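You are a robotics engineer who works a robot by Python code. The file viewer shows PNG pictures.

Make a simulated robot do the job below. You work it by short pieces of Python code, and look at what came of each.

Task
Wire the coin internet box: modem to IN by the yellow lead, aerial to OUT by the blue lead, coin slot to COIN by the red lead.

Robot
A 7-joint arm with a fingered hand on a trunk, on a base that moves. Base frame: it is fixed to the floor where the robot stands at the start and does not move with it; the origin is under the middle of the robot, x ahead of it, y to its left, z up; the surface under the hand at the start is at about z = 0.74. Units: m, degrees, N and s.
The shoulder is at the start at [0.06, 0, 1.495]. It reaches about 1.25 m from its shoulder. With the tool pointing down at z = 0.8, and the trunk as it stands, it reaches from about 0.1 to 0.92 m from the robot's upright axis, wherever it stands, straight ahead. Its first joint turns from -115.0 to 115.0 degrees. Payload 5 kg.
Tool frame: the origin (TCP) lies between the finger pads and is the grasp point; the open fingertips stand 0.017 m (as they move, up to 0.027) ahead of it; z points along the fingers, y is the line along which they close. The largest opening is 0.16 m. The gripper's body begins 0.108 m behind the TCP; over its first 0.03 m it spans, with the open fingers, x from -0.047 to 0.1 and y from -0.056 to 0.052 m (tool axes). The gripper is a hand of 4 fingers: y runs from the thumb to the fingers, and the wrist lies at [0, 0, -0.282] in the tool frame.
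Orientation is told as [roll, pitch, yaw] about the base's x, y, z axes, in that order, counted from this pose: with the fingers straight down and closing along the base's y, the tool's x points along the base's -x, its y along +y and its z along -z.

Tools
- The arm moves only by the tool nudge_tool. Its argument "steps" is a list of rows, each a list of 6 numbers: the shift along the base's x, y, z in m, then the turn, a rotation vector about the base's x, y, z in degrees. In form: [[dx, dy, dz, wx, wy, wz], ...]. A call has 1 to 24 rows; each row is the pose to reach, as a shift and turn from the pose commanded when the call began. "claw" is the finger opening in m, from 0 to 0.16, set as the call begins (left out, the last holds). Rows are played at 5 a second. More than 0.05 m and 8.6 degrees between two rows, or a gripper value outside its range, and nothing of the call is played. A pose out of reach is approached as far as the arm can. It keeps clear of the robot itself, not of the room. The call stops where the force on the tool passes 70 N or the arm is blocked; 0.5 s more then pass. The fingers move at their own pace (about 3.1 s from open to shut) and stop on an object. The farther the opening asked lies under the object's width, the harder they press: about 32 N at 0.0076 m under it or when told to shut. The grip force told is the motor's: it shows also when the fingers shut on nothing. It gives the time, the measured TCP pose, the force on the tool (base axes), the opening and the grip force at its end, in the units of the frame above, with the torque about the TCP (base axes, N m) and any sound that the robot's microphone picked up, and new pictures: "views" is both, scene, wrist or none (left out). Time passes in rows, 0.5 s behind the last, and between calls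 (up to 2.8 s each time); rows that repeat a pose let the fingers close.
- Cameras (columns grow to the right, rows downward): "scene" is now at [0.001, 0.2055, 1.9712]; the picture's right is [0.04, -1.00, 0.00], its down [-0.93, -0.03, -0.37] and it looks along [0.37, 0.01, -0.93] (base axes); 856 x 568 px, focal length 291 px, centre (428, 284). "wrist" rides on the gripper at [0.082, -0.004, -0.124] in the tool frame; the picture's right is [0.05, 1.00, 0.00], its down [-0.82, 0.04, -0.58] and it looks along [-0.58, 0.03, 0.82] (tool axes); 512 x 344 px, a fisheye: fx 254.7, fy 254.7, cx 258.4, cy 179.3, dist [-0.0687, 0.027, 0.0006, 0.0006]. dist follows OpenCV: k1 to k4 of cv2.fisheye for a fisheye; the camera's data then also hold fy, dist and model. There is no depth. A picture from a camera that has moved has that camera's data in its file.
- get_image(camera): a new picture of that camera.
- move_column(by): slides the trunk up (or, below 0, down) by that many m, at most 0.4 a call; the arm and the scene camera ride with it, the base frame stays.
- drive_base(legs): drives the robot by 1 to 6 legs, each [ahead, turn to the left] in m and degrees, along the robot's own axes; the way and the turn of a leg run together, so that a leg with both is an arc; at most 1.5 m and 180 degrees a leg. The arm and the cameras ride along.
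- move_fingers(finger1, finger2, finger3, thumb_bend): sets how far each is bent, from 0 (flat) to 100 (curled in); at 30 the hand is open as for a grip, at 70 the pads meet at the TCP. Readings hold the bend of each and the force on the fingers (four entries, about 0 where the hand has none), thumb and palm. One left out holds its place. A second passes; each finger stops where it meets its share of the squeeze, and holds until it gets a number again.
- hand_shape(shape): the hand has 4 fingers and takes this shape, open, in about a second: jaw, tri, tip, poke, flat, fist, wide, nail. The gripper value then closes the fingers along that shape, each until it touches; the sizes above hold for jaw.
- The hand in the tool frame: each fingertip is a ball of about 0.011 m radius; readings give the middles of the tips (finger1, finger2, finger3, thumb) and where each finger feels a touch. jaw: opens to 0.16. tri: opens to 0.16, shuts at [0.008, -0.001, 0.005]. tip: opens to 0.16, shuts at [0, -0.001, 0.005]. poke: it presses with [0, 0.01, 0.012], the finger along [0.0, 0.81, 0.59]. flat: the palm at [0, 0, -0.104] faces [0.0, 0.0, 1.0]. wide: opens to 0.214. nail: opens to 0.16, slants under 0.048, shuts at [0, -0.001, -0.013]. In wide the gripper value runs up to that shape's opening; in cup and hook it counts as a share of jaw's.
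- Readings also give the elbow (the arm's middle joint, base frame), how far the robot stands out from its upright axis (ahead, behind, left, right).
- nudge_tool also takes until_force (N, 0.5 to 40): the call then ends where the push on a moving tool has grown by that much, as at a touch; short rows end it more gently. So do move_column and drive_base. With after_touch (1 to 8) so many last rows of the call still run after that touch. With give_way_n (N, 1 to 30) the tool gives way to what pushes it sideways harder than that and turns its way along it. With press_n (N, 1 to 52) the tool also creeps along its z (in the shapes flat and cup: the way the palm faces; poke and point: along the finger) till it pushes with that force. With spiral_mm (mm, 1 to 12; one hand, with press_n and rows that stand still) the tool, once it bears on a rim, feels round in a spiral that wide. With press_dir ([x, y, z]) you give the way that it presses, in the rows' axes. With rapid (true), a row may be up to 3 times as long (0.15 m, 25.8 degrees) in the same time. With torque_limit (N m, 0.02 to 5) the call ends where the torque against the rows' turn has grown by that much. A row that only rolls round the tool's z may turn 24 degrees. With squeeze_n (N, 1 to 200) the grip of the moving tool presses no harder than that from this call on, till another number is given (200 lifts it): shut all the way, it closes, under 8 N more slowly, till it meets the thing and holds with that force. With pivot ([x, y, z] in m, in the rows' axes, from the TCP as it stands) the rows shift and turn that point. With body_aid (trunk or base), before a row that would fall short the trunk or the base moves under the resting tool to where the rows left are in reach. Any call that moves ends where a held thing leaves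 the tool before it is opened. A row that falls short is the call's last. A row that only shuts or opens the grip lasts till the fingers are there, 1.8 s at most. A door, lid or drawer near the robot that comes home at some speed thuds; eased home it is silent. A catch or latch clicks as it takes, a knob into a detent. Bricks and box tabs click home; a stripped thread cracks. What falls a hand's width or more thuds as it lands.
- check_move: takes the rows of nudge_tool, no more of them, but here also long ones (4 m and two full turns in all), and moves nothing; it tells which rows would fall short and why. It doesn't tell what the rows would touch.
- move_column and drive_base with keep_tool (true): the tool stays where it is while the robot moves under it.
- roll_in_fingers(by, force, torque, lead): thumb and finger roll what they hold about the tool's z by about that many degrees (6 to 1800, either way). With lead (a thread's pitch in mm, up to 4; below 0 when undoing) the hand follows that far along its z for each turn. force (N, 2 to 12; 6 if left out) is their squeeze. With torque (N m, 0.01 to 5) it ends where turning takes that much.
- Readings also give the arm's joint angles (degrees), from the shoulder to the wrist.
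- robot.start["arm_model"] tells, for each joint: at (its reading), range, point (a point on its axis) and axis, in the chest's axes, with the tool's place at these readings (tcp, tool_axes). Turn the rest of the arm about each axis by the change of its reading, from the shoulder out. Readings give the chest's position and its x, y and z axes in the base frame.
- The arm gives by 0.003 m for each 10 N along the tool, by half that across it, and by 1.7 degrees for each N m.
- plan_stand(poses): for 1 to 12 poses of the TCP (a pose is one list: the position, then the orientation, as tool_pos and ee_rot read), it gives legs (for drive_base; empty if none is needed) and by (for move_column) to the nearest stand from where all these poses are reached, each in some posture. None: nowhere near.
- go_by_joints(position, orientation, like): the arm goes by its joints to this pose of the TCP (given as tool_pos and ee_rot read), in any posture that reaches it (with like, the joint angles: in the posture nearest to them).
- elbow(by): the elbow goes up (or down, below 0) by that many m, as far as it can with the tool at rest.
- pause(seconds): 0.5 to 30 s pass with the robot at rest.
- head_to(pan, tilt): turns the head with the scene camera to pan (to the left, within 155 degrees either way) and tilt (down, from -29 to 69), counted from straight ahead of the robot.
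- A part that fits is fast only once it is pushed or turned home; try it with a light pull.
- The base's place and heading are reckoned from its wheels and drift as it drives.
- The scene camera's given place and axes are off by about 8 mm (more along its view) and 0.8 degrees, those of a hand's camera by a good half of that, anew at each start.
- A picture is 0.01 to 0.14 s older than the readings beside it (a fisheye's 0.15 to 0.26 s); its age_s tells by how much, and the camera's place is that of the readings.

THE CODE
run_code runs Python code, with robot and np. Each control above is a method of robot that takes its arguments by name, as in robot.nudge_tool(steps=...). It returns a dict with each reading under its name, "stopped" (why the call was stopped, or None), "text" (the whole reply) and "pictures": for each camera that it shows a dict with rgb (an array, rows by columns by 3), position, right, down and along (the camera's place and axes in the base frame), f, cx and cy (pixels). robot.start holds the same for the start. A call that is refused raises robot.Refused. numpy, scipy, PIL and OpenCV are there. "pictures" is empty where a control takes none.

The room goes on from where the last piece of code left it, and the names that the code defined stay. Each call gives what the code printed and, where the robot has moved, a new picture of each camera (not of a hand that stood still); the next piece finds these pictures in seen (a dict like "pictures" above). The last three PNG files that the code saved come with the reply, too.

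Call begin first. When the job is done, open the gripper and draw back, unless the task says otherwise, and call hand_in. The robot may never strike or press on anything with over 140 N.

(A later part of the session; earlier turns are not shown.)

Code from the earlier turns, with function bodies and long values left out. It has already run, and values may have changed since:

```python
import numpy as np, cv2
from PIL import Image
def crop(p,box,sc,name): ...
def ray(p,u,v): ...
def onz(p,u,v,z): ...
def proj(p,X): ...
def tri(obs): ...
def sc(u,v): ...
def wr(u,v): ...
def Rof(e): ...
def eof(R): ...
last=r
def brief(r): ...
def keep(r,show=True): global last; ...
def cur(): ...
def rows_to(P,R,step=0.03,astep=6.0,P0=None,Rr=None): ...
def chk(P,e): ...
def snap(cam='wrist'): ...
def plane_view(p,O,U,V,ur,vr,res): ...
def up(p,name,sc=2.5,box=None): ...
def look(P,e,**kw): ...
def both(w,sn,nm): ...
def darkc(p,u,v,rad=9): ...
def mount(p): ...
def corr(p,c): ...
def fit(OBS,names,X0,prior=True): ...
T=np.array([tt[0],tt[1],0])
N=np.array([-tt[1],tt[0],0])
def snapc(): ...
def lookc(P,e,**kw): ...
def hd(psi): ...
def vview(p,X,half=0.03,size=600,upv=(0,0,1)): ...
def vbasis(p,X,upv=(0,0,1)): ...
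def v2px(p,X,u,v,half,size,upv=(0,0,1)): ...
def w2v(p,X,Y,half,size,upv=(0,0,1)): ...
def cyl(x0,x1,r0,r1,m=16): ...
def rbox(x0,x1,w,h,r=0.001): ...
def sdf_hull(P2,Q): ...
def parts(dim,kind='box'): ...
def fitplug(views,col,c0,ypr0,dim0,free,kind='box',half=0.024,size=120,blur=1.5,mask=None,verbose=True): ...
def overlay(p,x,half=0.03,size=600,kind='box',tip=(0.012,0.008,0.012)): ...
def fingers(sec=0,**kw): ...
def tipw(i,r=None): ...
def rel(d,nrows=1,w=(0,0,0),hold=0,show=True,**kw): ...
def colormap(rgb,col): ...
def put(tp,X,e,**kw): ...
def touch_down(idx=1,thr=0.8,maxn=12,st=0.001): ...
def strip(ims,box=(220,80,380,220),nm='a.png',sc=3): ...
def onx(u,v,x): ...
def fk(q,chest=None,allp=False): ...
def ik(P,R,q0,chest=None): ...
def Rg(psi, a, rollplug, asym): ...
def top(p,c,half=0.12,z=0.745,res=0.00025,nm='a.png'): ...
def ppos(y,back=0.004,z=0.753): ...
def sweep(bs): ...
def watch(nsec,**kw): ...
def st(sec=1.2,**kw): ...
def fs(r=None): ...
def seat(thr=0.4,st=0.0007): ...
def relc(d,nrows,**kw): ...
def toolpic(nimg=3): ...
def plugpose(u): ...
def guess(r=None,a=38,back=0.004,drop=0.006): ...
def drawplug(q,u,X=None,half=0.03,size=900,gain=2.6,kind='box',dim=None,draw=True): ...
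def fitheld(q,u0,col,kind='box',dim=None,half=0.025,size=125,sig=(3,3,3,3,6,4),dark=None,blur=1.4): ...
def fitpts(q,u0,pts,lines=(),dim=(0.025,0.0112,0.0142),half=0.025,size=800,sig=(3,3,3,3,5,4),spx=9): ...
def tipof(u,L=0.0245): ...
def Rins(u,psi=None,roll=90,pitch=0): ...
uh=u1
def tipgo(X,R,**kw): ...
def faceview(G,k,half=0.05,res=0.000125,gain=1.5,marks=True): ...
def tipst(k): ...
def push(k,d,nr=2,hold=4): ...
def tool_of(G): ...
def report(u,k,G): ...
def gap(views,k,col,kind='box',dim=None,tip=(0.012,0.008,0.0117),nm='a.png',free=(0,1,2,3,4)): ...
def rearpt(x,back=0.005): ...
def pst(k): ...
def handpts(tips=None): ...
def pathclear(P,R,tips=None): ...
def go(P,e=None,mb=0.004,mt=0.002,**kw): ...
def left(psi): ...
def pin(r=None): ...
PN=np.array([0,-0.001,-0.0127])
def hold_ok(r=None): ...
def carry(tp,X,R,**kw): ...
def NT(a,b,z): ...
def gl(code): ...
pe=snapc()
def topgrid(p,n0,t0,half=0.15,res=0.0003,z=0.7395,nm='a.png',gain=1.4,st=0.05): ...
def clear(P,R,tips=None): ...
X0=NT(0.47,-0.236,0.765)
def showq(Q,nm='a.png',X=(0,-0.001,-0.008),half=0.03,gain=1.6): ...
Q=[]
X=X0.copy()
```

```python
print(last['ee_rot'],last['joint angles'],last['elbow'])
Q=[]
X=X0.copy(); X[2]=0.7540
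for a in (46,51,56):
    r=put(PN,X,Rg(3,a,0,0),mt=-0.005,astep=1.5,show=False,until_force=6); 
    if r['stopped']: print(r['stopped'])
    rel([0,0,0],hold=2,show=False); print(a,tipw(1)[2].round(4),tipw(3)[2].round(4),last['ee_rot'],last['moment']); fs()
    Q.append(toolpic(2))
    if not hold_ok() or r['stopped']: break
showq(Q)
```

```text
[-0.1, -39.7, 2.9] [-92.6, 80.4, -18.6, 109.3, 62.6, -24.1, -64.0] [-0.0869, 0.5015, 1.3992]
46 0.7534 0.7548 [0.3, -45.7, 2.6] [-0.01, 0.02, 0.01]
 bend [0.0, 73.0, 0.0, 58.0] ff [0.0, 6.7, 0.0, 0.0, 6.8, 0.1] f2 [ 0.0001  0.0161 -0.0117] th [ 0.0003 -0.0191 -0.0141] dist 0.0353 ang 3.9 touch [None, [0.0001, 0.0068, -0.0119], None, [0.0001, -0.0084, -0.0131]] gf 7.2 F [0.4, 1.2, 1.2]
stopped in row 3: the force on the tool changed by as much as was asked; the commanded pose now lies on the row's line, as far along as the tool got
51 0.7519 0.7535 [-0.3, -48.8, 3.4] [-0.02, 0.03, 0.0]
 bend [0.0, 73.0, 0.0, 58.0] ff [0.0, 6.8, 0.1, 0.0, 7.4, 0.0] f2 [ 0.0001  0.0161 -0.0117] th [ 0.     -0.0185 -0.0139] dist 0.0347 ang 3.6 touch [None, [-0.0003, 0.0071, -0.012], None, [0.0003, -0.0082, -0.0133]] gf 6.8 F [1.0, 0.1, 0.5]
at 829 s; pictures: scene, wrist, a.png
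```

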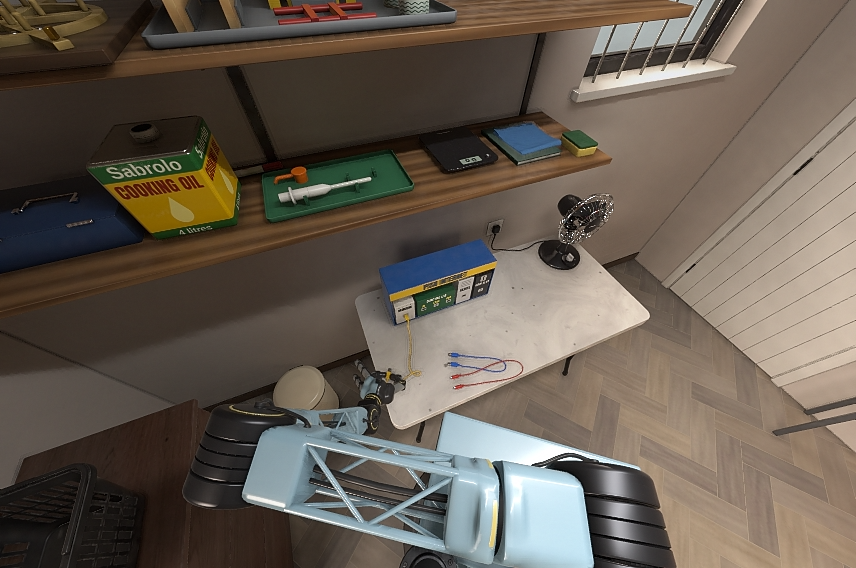

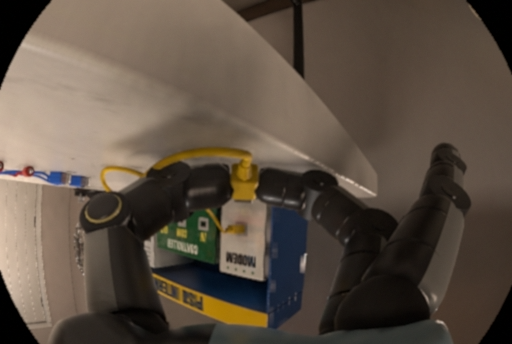

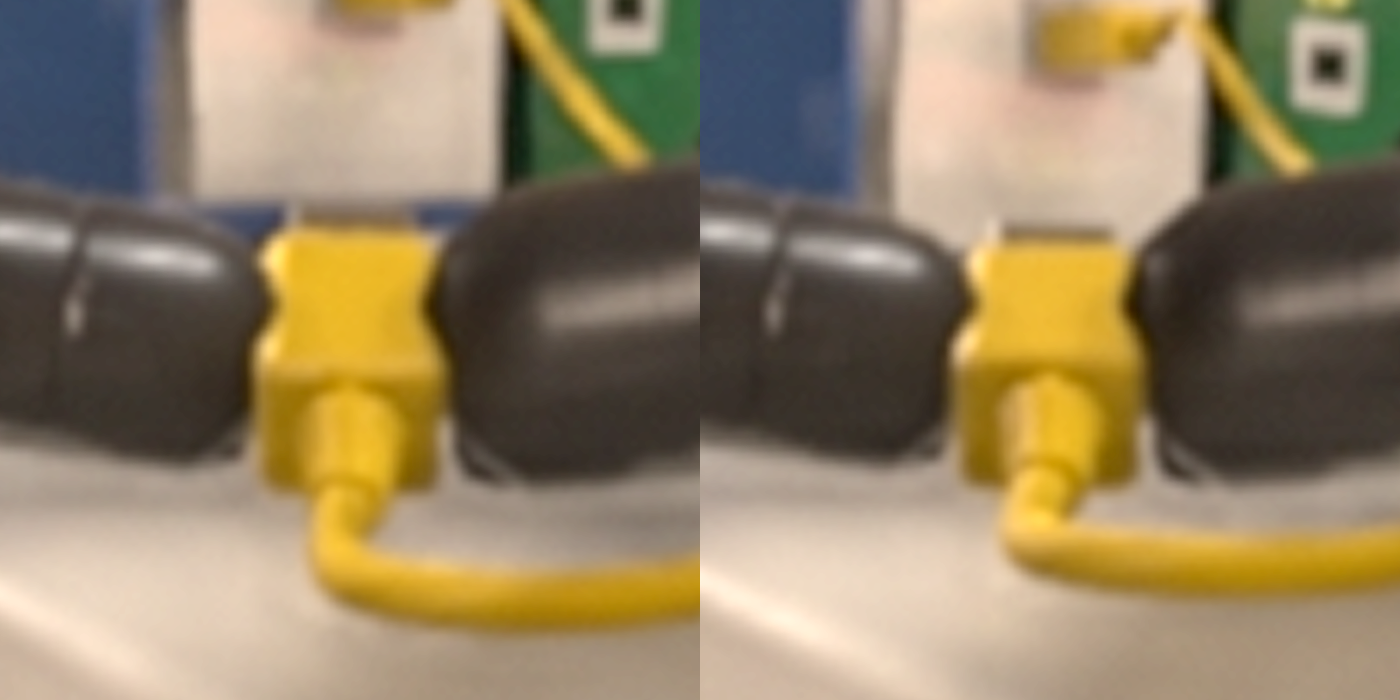

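```python
XV=np.array([0,-0.001,-0.008])
FL=(0.025,0.0142,0.0112)
def showu(q,u,nm='a.png',half=0.025,size=800,kind='box',dim=(0.025,0.015,0.012),gain=1.6,tip=(0.012,0.0117,0.008)):
    c,R=plugpose(u); upv=(-1,0,0)
    im0=vview(q,XV,half,size,upv).astype(float); im0=np.clip(255*(im0/255*gain)**0.8,0,255).astype(np.uint8); im=im0.copy()
    segs=[(-dim[0]/2,dim[0]/2,dim[1],dim[2],kind,(0,255,0)),(dim[0]/2,dim[0]/2+tip[0],tip[1],tip[2],kind,(0,255,255)),(-dim[0]/2-0.011,-dim[0]/2,0,0,'boot',(255,0,255))]
    for x0,x1,w,h,kd,col in segs:
        if kd=='box': P=np.array([[a,b*w/2,d*h/2] for a in(x0,x1) for b,d in((1,1),(1,-1),(-1,-1),(-1,1))]);m=4
        elif kd=='boot': P=cyl(x0,x1,0.003,0.0047);m=16
        else: P=cyl(x0,x1,w/2,w/2);m=16
        p2=w2v(q,XV,c+P@R.T,half,size,upv)
        for i in range(m):
            for a,b in ((i,(i+1)%m),(m+i,m+(i+1)%m))+(((i,m+i),) if (m==4 or i%8==0) else ()):
                cv2.line(im,tuple(np.round(p2[a]*16).astype(int)),tuple(np.round(p2[b]*16).astype(int)),col,1,cv2.LINE_AA,4)
    Image.fromarray(np.hstack([im0,im])).save(nm)
u0=np.array([0,-0.5,-7,3,35,0.])
pts=[('fTL',(278,245)),('fTR',(425,245)),('rTL',(257,365)),('rTR',(440,365)),('rBL',(260,485)),('rBR',(437,485)),((0.0245,0.0058,0.004),(302,228)),((0.0245,-0.0058,0.004),(412,228))]
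uh=fitpts(Q[-1],u0,pts,dim=FL,half=0.03,size=700,sig=(4,1,4,4,12,4),spx=6)
showu(Q[-1],uh)
```

```text
held [-0.4642 -1.1456 -5.6697  2.2071 29.8025 -0.8139] sd [1.47   0.1936 1.9685 1.5274 0.9022 0.8153] res [-0.3  1.   0.8  1.   0.1 -0.6 -0.5 -0.6  0.3  0.3 -0.2  0.3 -0.9 -0.7  0.3 -0.7 -0.1 -0.6  0.3 -0.2 -0.4 -0.2]
at 829 s; pictures: a.png
```

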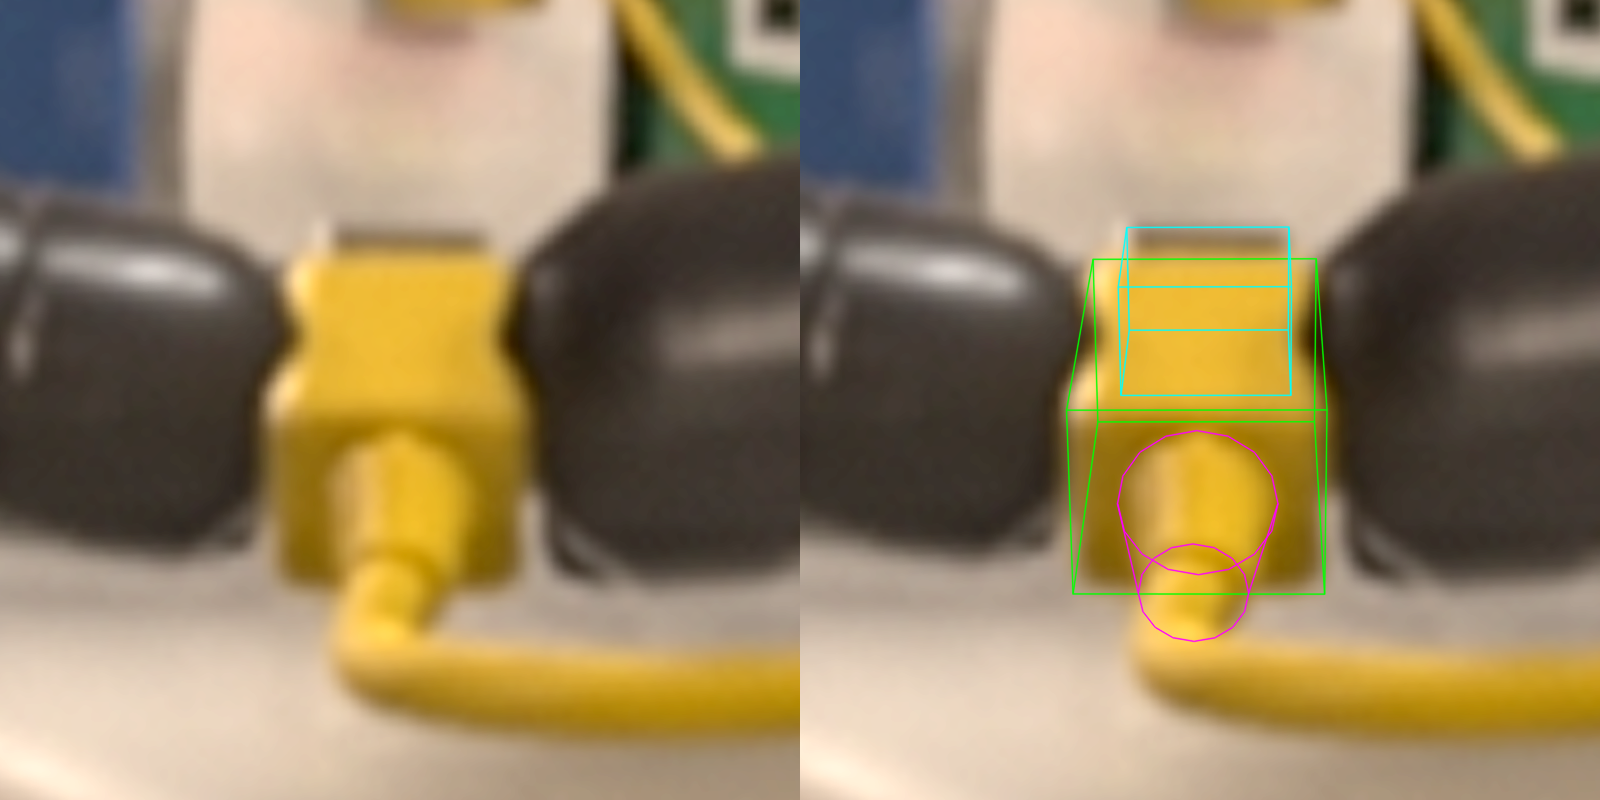

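```python
print(last['joint angles'],last['elbow'])
X1=NT(0.52,-0.240,0.7545)
for ps,a in ((-8,50),(-8,60),(-8,68),(3,68)):
    R=Rg(ps,a,0,0); P=X1-R@PN
    rows=rows_to(P,R,0.05,8)
    print(ps,a,clear(P,R),robot.check_move(steps=[[float(x) for x in q] for q in rows])['text'][:200].split('\n')[0])
    for nm,pt in (('corner th',(0.05,-0.056,-0.108)),('cam th',(0.1,-0.03,-0.108)),('cam th2',(0.1,-0.056,-0.108)),('wrist',(0,0,-0.282))):
        w_=P+R@np.array(pt); print('    ',nm,round(w_@N,3),round(w_@T,3),round(w_[2],3))
```

```text
[-96.8, 84.5, -18.9, 107.2, 73.6, -31.3, -69.2] [-0.1233, 0.5, 1.365]
-8 50 ((0.1617, 'dip2'), (0.0028, 'dip2')) every row is in reach
     corner th 0.407 -0.277 0.777
     cam th 0.403 -0.318 0.739
     cam th2 0.385 -0.3 0.739
     wrist 0.377 -0.388 0.928
-8 60 ((0.1616, 'dip2'), (0.0026, 'th')) every row is in reach
     corner th 0.405 -0.278 0.759
     cam th 0.407 -0.314 0.716
     cam th2 0.388 -0.296 0.716
     wrist 0.358 -0.407 0.889
-8 68 ((0.1616, 'dip2'), (0.0024, 'th')) every row is in reach
     corner th 0.406 -0.278 0.744
     cam th 0.411 -0.31 0.697
     cam th2 0.393 -0.292 0.697
     wrist 0.346 -0.419 0.855
3 68 ((0.1657, 'f2'), (0.0024, 'th')) every row is in reach
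     corner th 0.401 -0.256 0.744
     cam th 0.4 -0.288 0.697
     cam th2 0.385 -0.266 0.697
     wrist 0.315 -0.383 0.855
at 831 s; pictures: scene, wrist
```

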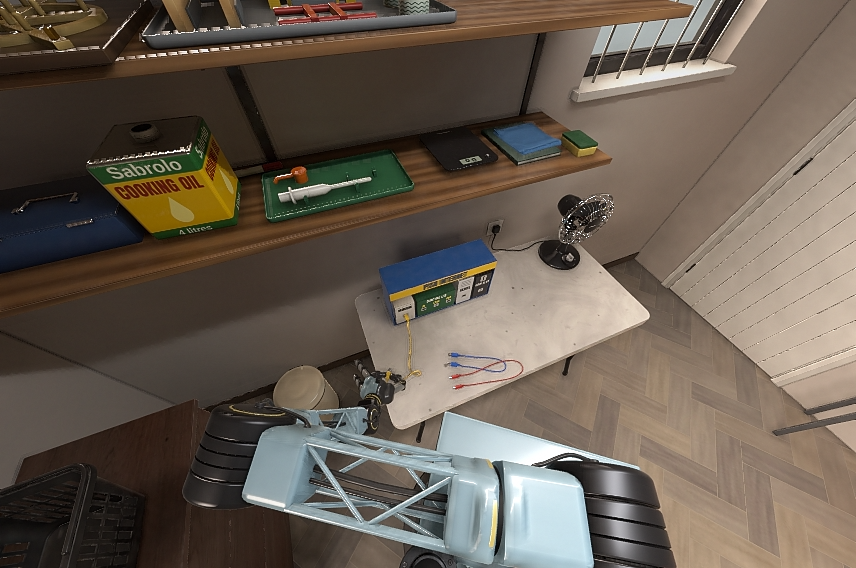

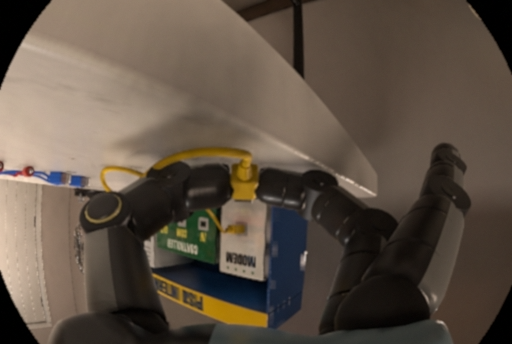

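```python
X=X0.copy(); X[2]=0.760
carry(PN,X,Rg(3,49,0,0),mt=-0.005,step=0.003,show=False)
X=X1.copy(); X[2]=0.760
carry(PN,X,Rg(-8,49,0,0),step=0.01,astep=2,show=False)
Q=[]
X=X1.copy(); X[2]=0.7545
for a in (50,55,60,66):
    r=put(PN,X,Rg(-8,a,0,0),mt=-0.005,astep=1.5,step=0.002,show=False,until_force=7); 
    if r['stopped']: print(r['stopped'])
    rel([0,0,0],hold=2,show=False); print(a,tipw(1)[2].round(4),tipw(3)[2].round(4),last['ee_rot'],last['moment']); fs()
    Q.append(toolpic(2))
    if not hold_ok() or r['stopped']: break
showq(Q[-2:])
```

```text
50 0.7535 0.7549 [0.0, -50.0, -8.4] [0.0, 0.02, 0.02]
 bend [0.0, 73.0, 0.0, 58.0] ff [0.0, 6.4, 0.1, 0.1, 6.5, 0.0] f2 [ 0.0001  0.0161 -0.0117] th [-0.0001 -0.0193 -0.0135] dist 0.0354 ang 2.9 touch [None, [-0.0005, 0.006, -0.0122], None, [0.0001, -0.008, -0.0138]] gf 6.5 F [-0.1, -0.1, 0.0]
55 0.7538 0.7549 [0.2, -55.0, -7.9] [-0.02, 0.0, 0.03]
 bend [0.0, 73.0, 0.0, 58.0] ff [0.0, 6.5, 0.0, 0.0, 6.5, 0.0] f2 [ 0.0001  0.0161 -0.0117] th [-0.0001 -0.0193 -0.0135] dist 0.0354 ang 2.9 touch [None, [-0.0005, 0.0066, -0.0119], None, [0.0004, -0.008, -0.0144]] gf 7.3 F [0.8, -0.3, 0.9]
60 0.7544 0.7555 [0.0, -60.2, -7.6] [0.0, 0.04, -0.02]
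 bend [0.0, 73.0, 0.0, 58.0] ff [0.0, 6.5, 0.1, 0.0, 6.7, 0.0] f2 [ 0.0001  0.0161 -0.0117] th [-0.0001 -0.0193 -0.0135] dist 0.0354 ang 2.9 touch [None, [0.0001, 0.0068, -0.0122], None, [0.0, -0.0078, -0.0143]] gf 7.0 F [0.2, -0.8, 0.4]
66 0.754 0.7548 [0.4, -65.5, -8.7] [-0.02, 0.06, 0.04]
 bend [0.0, 73.0, 0.0, 58.0] ff [0.0, 6.2, 0.1, 0.1, 6.8, 0.0] f2 [ 0.0001  0.0161 -0.0117] th [-0.0001 -0.0193 -0.0135] dist 0.0354 ang 2.9 touch [None, [0.0007, 0.0071, -0.0125], None, [0.0001, -0.0081, -0.0142]] gf 7.3 F [0.0, -0.9, 0.8]
at 841 s; pictures: scene, wrist, a.png
```

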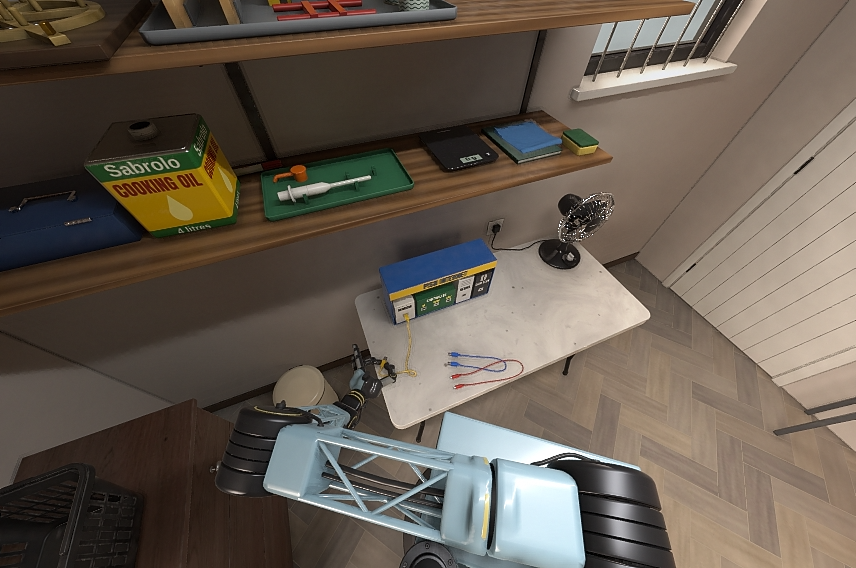

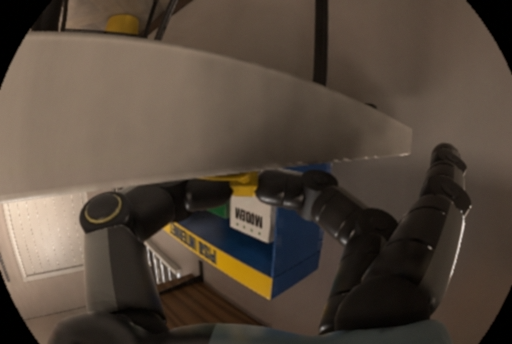

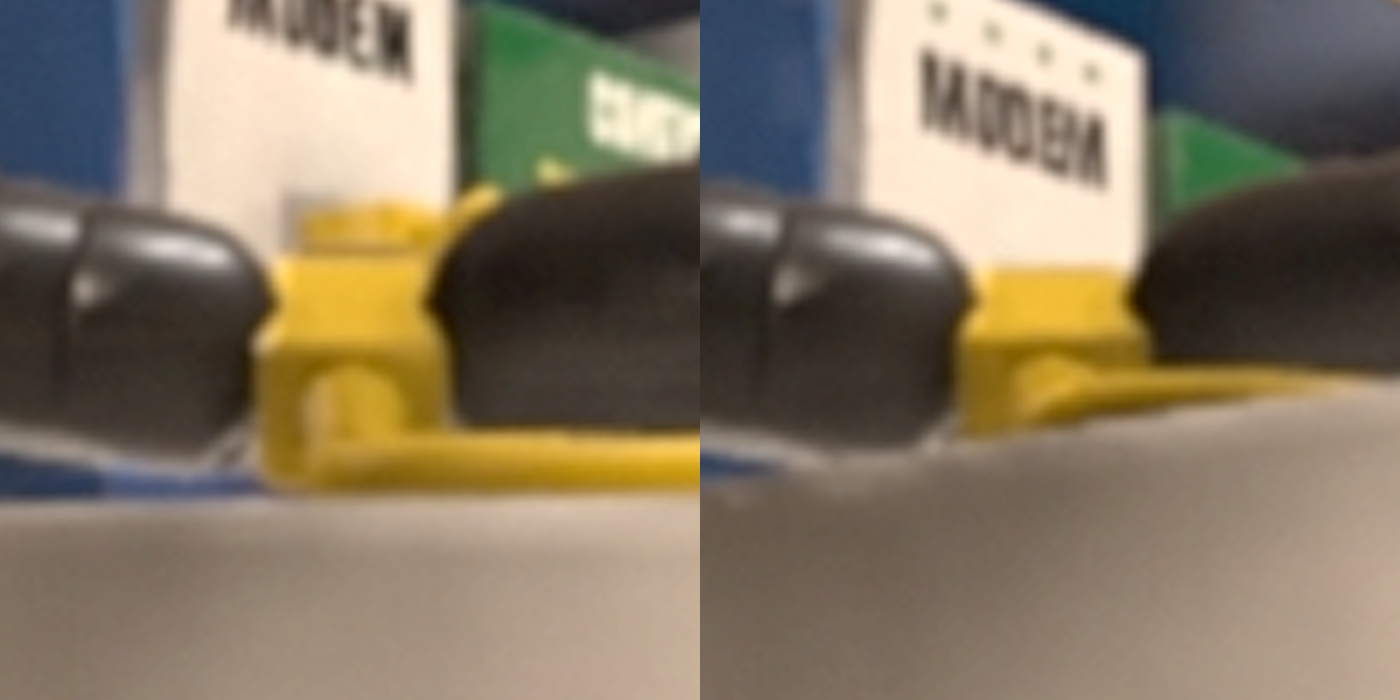

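```python
X=X1.copy(); X[2]=0.7530
r=put(PN,X,Rg(-8,68,0,0),mt=-0.005,astep=1.0,step=0.001,show=False,until_force=6); print(r['stopped'])
rel([0,0,0],hold=2,show=False); print(tipw(1)[2].round(4),tipw(3)[2].round(4),last['ee_rot'],last['moment']); fs()
Q=[toolpic(2)]
X=X1.copy(); X[2]=0.765
carry(PN,X,Rg(-8,66,0,0),mt=-0.005,step=0.003,show=False)
X[2]=0.80
carry(PN,X,Rg(-4,45,0,0),step=0.01,astep=3,show=False); keep(robot.pause(seconds=0.5),False); fs()
Q.append(toolpic(3))
showq(Q)
```

```text
None
0.7516 0.7523 [-0.6, -68.4, -7.5] [-0.03, 0.05, -0.03]
 bend [0.0, 73.0, 0.0, 58.0] ff [0.0, 5.9, 0.1, 0.0, 6.0, 0.0] f2 [-0.0001  0.0136 -0.0119] th [-0.0001 -0.0193 -0.0135] dist 0.0329 ang 2.8 touch [None, [0.0004, 0.0058, -0.013], None, [0.0, -0.009, -0.0144]] gf 5.9 F [0.7, -0.1, 0.8]
 bend [0.0, 73.0, 0.0, 58.0] ff [0.1, 5.9, 0.0, 0.0, 5.9, 0.1] f2 [-0.0001  0.0136 -0.0119] th [-0.0001 -0.0193 -0.0135] dist 0.0329 ang 2.8 touch [None, [0.0001, 0.0059, -0.0135], None, [0.0005, -0.0085, -0.0141]] gf 6.5 F [0.8, -0.1, 0.0]
at 847 s; pictures: scene, wrist, a.png
```

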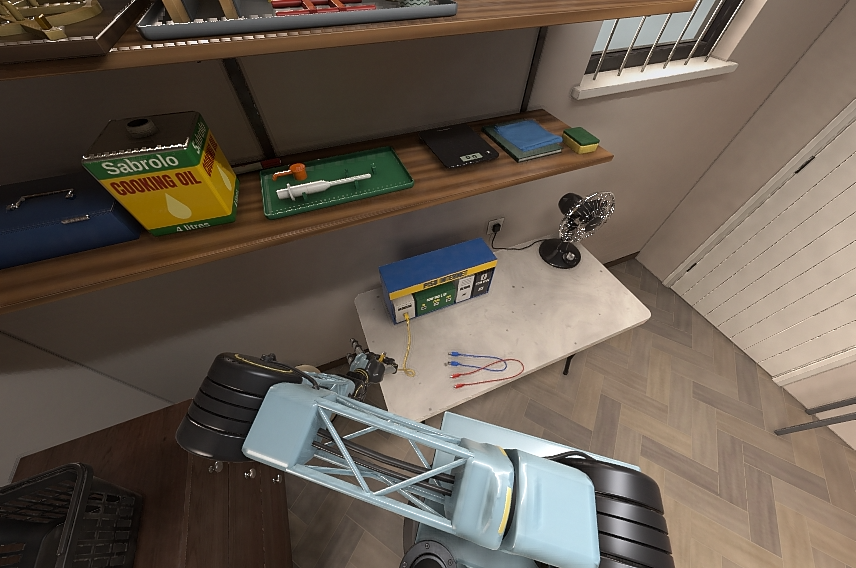

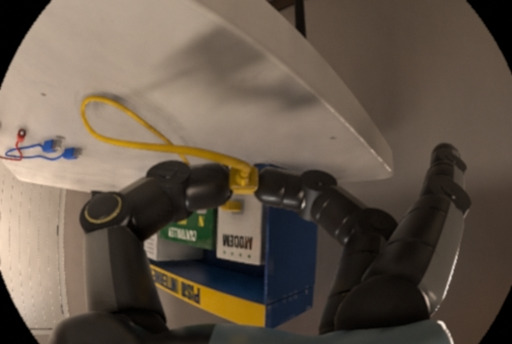

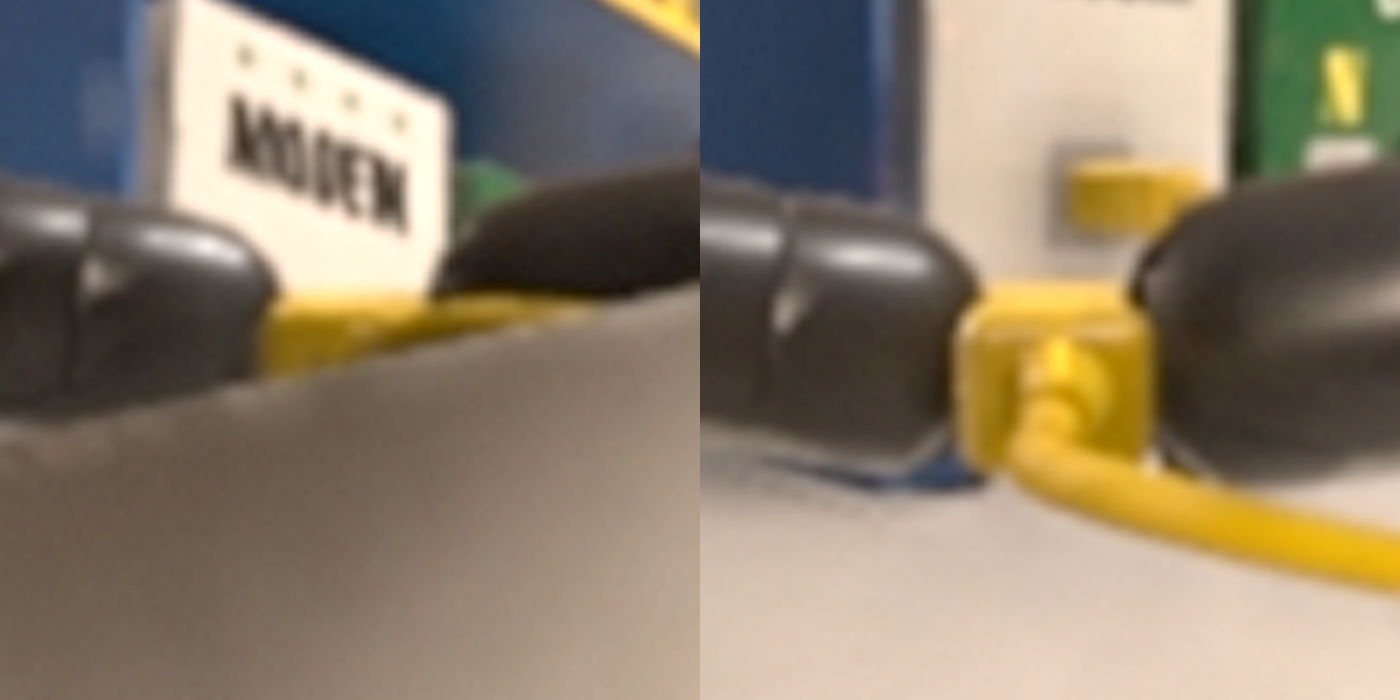

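```python
r=rel([0,0,0],hold=10,squeeze_n=12,claw=0.0); fs()
Q=[Q[-1],toolpic(3)]
carry(PN,NT(0.52,-0.18,0.87),Rg(10,48,0,0),show=False); keep(robot.pause(seconds=0.5),False); fs()
Q.append(toolpic(3))
showq(Q,half=0.02)
```

```text
t 848.9 pos [0.2749, 0.5078, 0.7915] rot [0.1, -45.1, -4.1] F [0.4, 0.0, -0.2] M [-0.02, -0.01, 0.02] w 0.0092 gf 12.0 stop None snd None
 bend [27.0, 73.0, 26.0, 58.0] ff [0.0, 10.7, 0.1, 0.0, 10.8, 0.0] f2 [-0.0001  0.0136 -0.0119] th [-0.0001 -0.0177 -0.0143] dist 0.0314 ang 4.4 touch [None, [0.0002, 0.0078, -0.0124], None, [0.0001, -0.0078, -0.0132]] gf 12.0 F [0.4, 0.0, -0.2]
 bend [27.0, 73.0, 26.0, 58.0] ff [0.0, 10.8, 0.1, 0.0, 10.8, 0.0] f2 [-0.0001  0.0136 -0.0119] th [-0.0001 -0.0177 -0.0143] dist 0.0314 ang 4.4 touch [None, [0.0005, 0.0072, -0.0126], None, [0.0004, -0.0089, -0.0133]] gf 12.2 F [1.2, 0.2, -0.3]
at 852 s; pictures: scene, wrist, a.png
```

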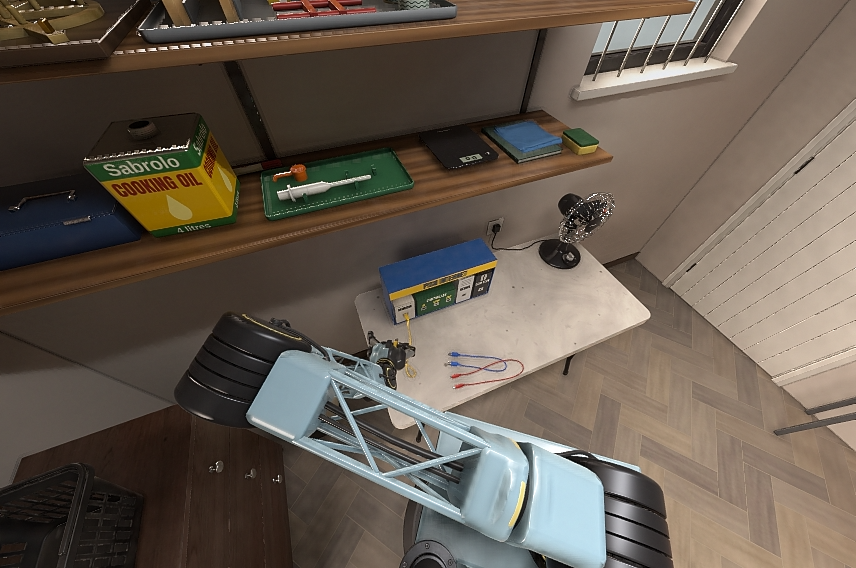

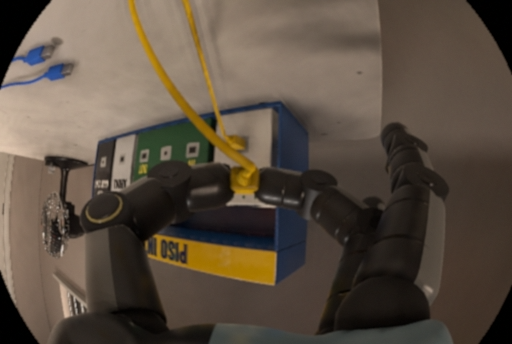

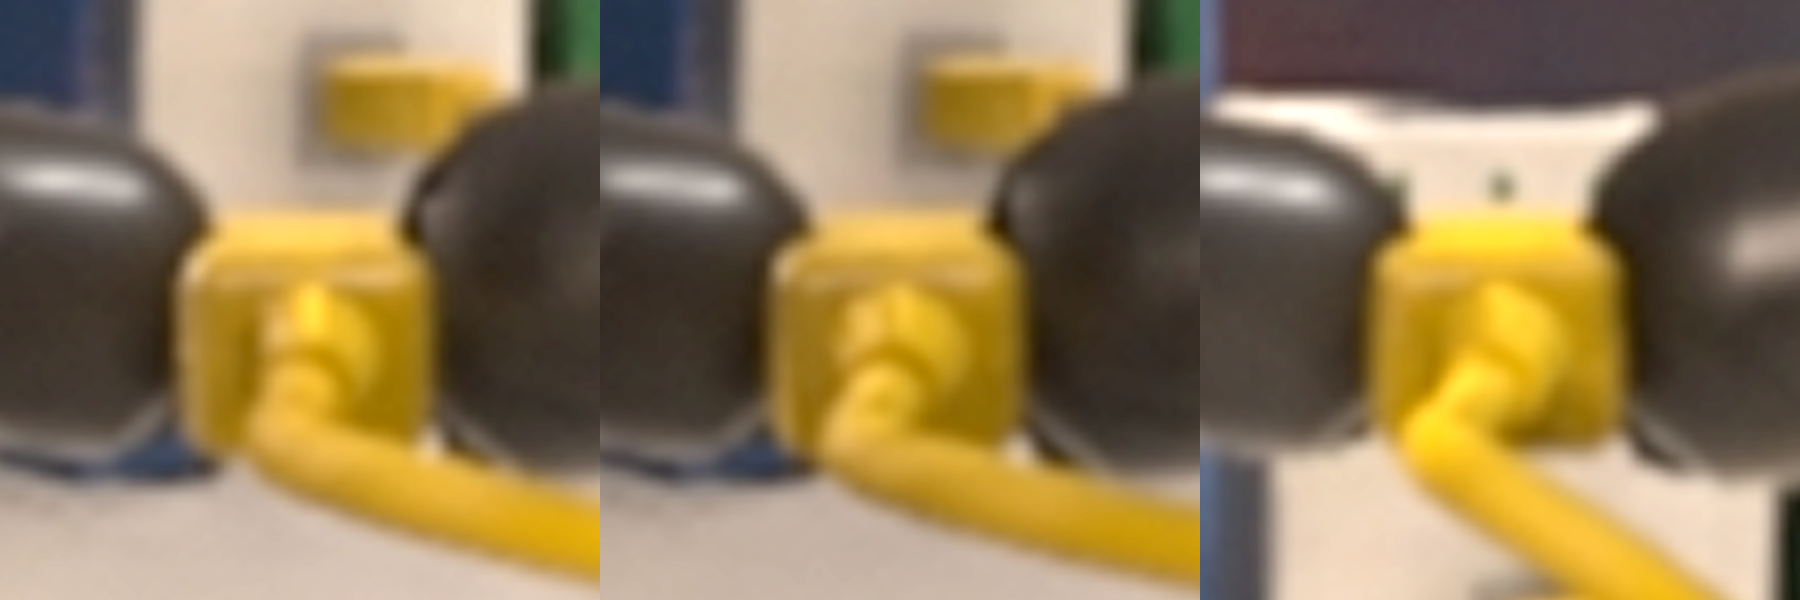

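```python
for b in (50,62,68,73,78,86,100):
    r=robot.move_fingers(finger3=b,finger1=56); keep(r,False); print(b,r['bend'],r['finger forces'],r['fingertips'][2],r['fingertips'][0])
    if r['finger forces'][2]>0.5: break
keep(robot.pause(seconds=1),False); fs()
Q=[Q[-1],toolpic(3)]
showq(Q,half=0.02)
```

```text
50 [36.0, 73.0, 35.0, 58.0] [0.0, 11.1, 0.1, 0.0, 11.1, 0.1] [-0.0305, 0.0804, 0.0092] [0.0295, 0.0778, 0.0098]
62 [43.0, 73.0, 43.0, 55.0] [0.1, 10.9, 0.1, 0.1, 10.9, 0.0] [-0.0303, 0.063, 0.0128] [0.0294, 0.0615, 0.0135]
68 [47.0, 73.0, 51.0, 55.0] [0.1, 10.9, 0.1, 0.0, 11.0, 0.0] [-0.0296, 0.0458, 0.0138] [0.0307, 0.0552, 0.0123]
73 [51.0, 73.0, 60.0, 55.0] [0.1, 10.9, 0.1, 0.1, 11.1, 0.0] [-0.0298, 0.0278, 0.0118] [0.0303, 0.0479, 0.0101]
78 [54.0, 73.0, 70.0, 55.0] [0.1, 10.9, 0.1, 0.0, 11.1, 0.0] [-0.0304, 0.0088, 0.0065] [0.0303, 0.0415, 0.0073]
86 [56.0, 73.0, 75.0, 55.0] [0.1, 11.0, 0.0, 0.0, 11.0, 0.0] [-0.0303, -0.0027, 0.0011] [0.0306, 0.038, 0.0054]
100 [56.0, 73.0, 81.0, 55.0] [0.1, 10.8, 0.0, 0.0, 11.0, 0.0] [-0.0299, -0.0175, -0.0075] [0.0306, 0.038, 0.0054]
 bend [56.0, 73.0, 82.0, 55.0] ff [0.0, 10.9, 0.1, 0.0, 11.0, 0.0] f2 [ 0.      0.0153 -0.0116] th [-0.0001 -0.0177 -0.0143] dist 0.0331 ang 4.7 touch [None, [0.0005, 0.0071, -0.0109], None, [0.0007, -0.0082, -0.0139]] gf 11.3 F [0.3, 0.9, 0.0]
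at 859 s; pictures: scene, wrist, a.png
```

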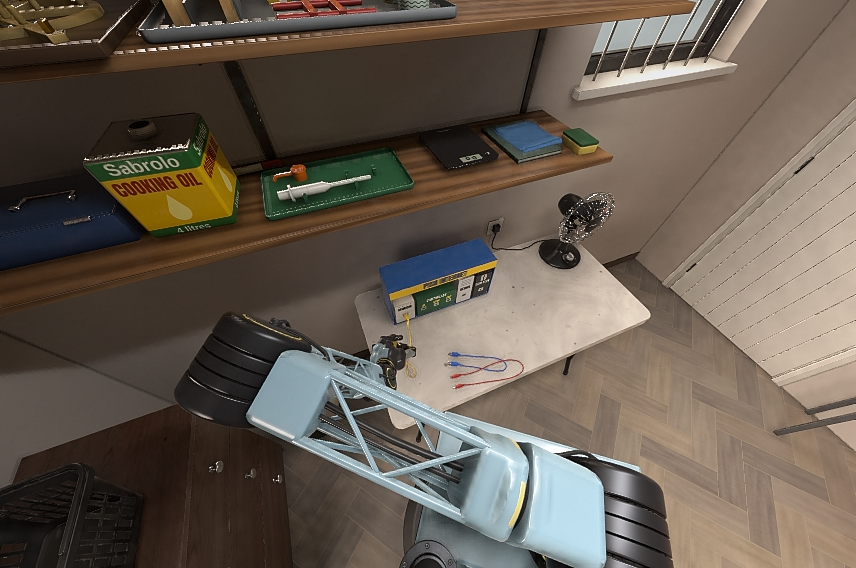

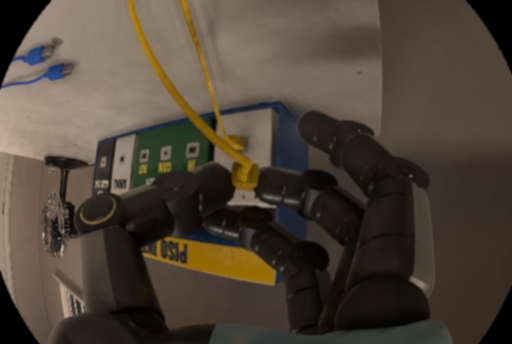

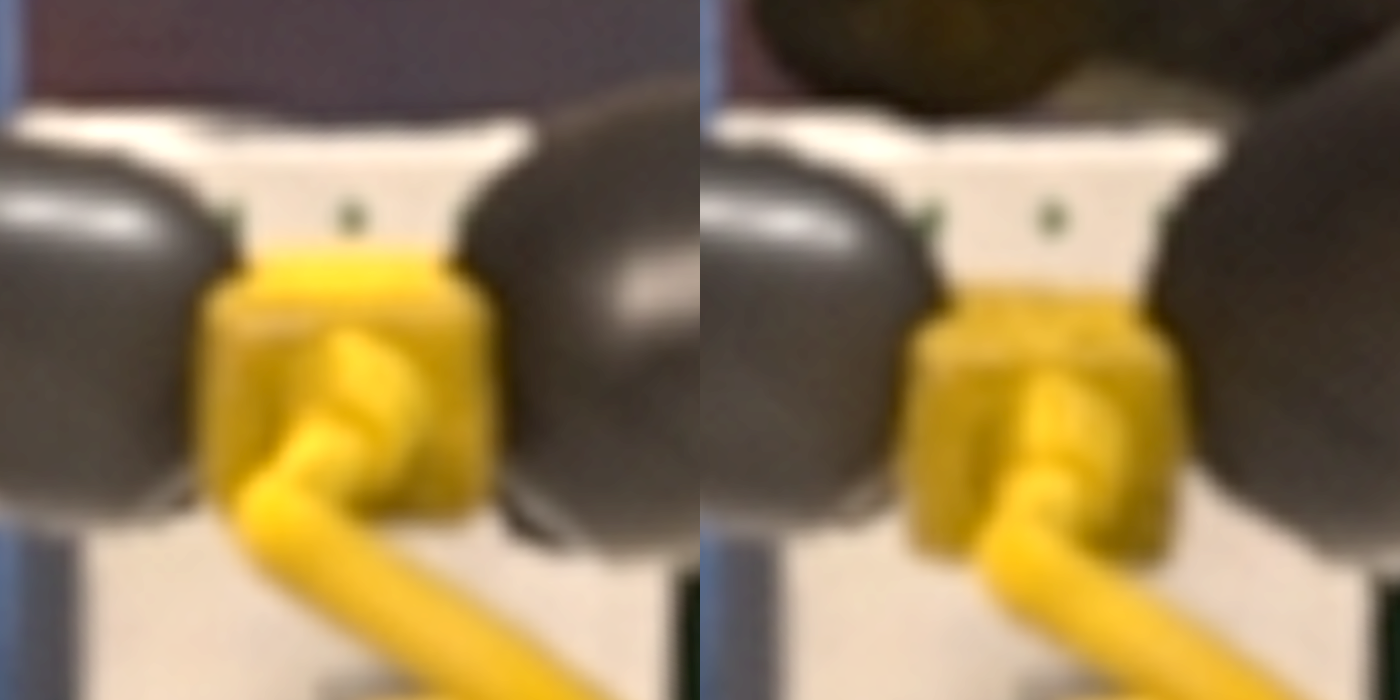

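```python
r=robot.move_fingers(finger3=100); keep(r,False); fs(); print(r['fingertips'])
r=robot.move_fingers(finger3=100); keep(r,False); fs(); print(r['fingertips'])
Q=[Q[0],Q[1],toolpic(3)]
showq(Q,half=0.06,X=(0,-0.01,-0.02),gain=2.2)
```

```text
bend [56.0, 73.0, 84.0, 55.0] ff [0.0, 11.0, 0.0, 0.1, 11.1, 0.1] f2 [ 0.      0.0153 -0.0116] th [-0.0001 -0.0177 -0.0143] dist 0.0331 ang 4.7 touch [None, [0.0, 0.0077, -0.0104], None, [0.0018, -0.0076, -0.0141]] gf 10.8 F [0.2, 0.2, 0.0]
[[0.0306, 0.038, 0.0054], [0.0, 0.0153, -0.0116], [-0.0298, -0.0204, -0.013], [-0.0001, -0.0177, -0.0143]]
 bend [56.0, 73.0, 86.0, 55.0] ff [0.1, 10.9, 0.0, 0.0, 11.0, 0.0] f2 [ 0.      0.0153 -0.0116] th [-0.0001 -0.0177 -0.0143] dist 0.0331 ang 4.7 touch [None, [0.0001, 0.0072, -0.0115], None, [0.0015, -0.0083, -0.014]] gf 10.9 F [-0.4, -0.1, 0.0]
[[0.0306, 0.038, 0.0054], [0.0, 0.0153, -0.0116], [-0.0295, -0.0216, -0.0187], [-0.0001, -0.0177, -0.0143]]
at 861 s; pictures: scene, wrist, a.png
```

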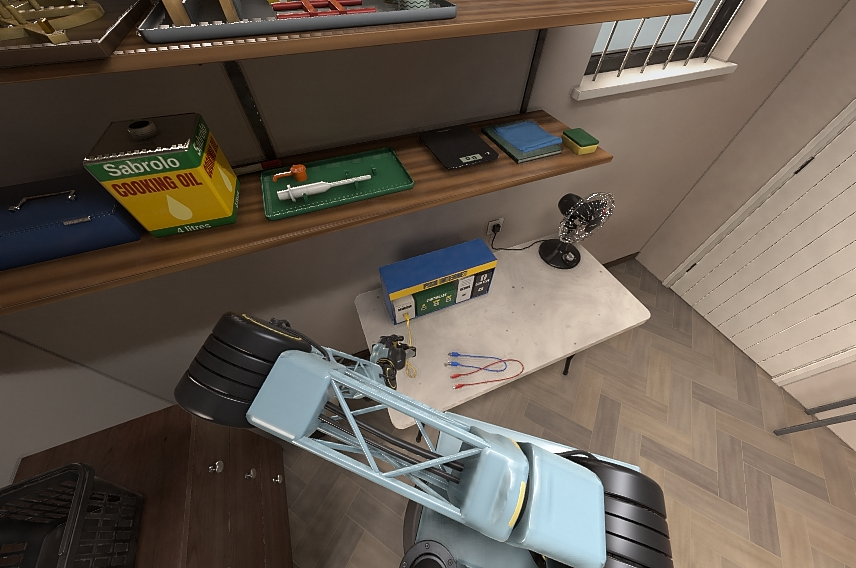

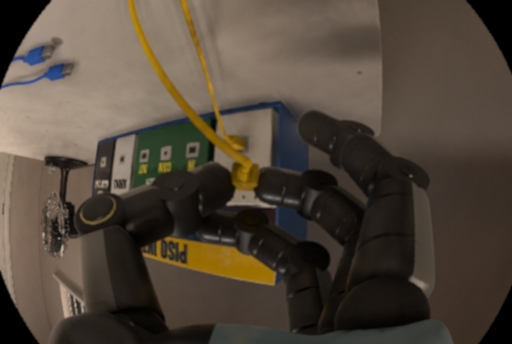

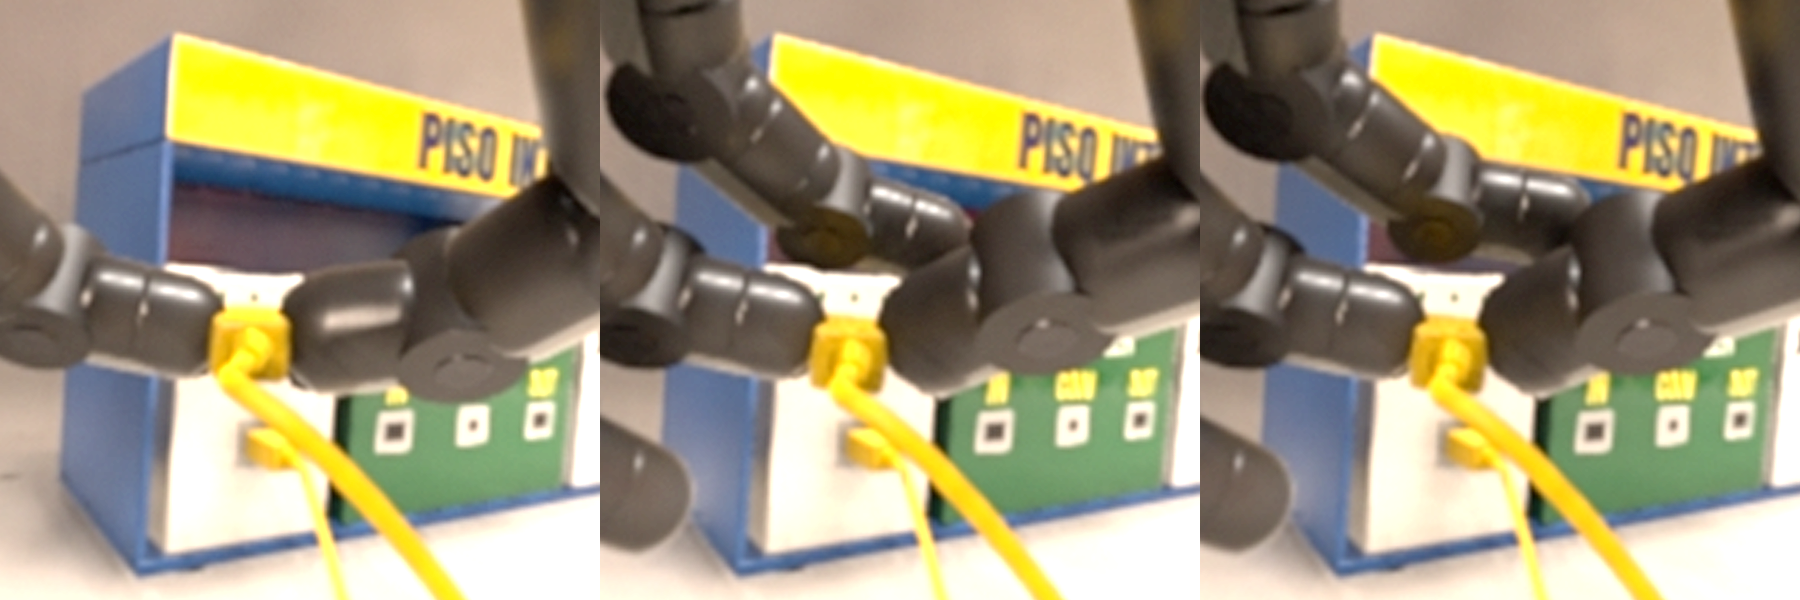

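```python
for i in range(12):
    r=robot.move_fingers(finger3=100); keep(r,False); print(r['bend'],r['fingertips'][2],r['finger forces'])
    if r['bend'][2]>=99 or not hold_ok(): break
fs()
carry(PN,NT(0.54,-0.09,0.88),Rg(25,48,0,0),show=False); keep(robot.pause(seconds=0.5),False); fs()
Q=[Q[-1],toolpic(4)]
showq(Q,half=0.02,gain=1.8)
```

```text
[56.0, 73.0, 88.0, 55.0] [-0.0304, -0.0236, -0.0253] [0.0, 10.8, 0.1, 0.0, 11.0, 0.0]
[56.0, 73.0, 91.0, 55.0] [-0.0302, -0.0267, -0.0307] [0.0, 11.0, 0.0, 0.0, 11.0, 0.1]
[56.0, 73.0, 93.0, 55.0] [-0.0304, -0.026, -0.0365] [0.0, 10.9, 0.1, 0.0, 11.0, 0.0]
[56.0, 73.0, 95.0, 55.0] [-0.0297, -0.0264, -0.04] [0.0, 10.9, 0.0, 0.1, 11.0, 0.0]
[56.0, 73.0, 96.0, 55.0] [-0.0292, -0.026, -0.0439] [0.1, 10.9, 0.0, 0.1, 11.0, 0.1]
[56.0, 73.0, 98.0, 55.0] [-0.0306, -0.0258, -0.0482] [0.0, 10.9, 0.1, 0.0, 11.0, 0.1]
[56.0, 74.0, 100.0, 59.0] [-0.0297, -0.0246, -0.0521] [0.1, 11.0, 0.0, 0.0, 11.0, 0.0]
 bend [56.0, 74.0, 100.0, 59.0] ff [0.1, 11.0, 0.0, 0.0, 11.0, 0.0] f2 [-0.0003  0.013  -0.0136] th [ 0.0004 -0.0203 -0.0134] dist 0.0333 ang -0.3 touch [None, [-0.0002, 0.0047, -0.0129], None, [-0.0004, -0.01, -0.0122]] gf 10.8 F [0.4, -0.2, -0.3]
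 bend [56.0, 74.0, 100.0, 60.0] ff [0.0, 12.2, 0.1, 0.0, 12.2, 0.0] f2 [-0.0003  0.013  -0.0136] th [ 0.0001 -0.0196 -0.013 ] dist 0.0326 ang -1.1 touch [None, [0.0004, 0.0063, -0.0138], None, [0.0009, -0.009, -0.0131]] gf 11.6 F [-0.5, -0.2, 0.1]
at 870 s; pictures: scene, wrist, a.png
```

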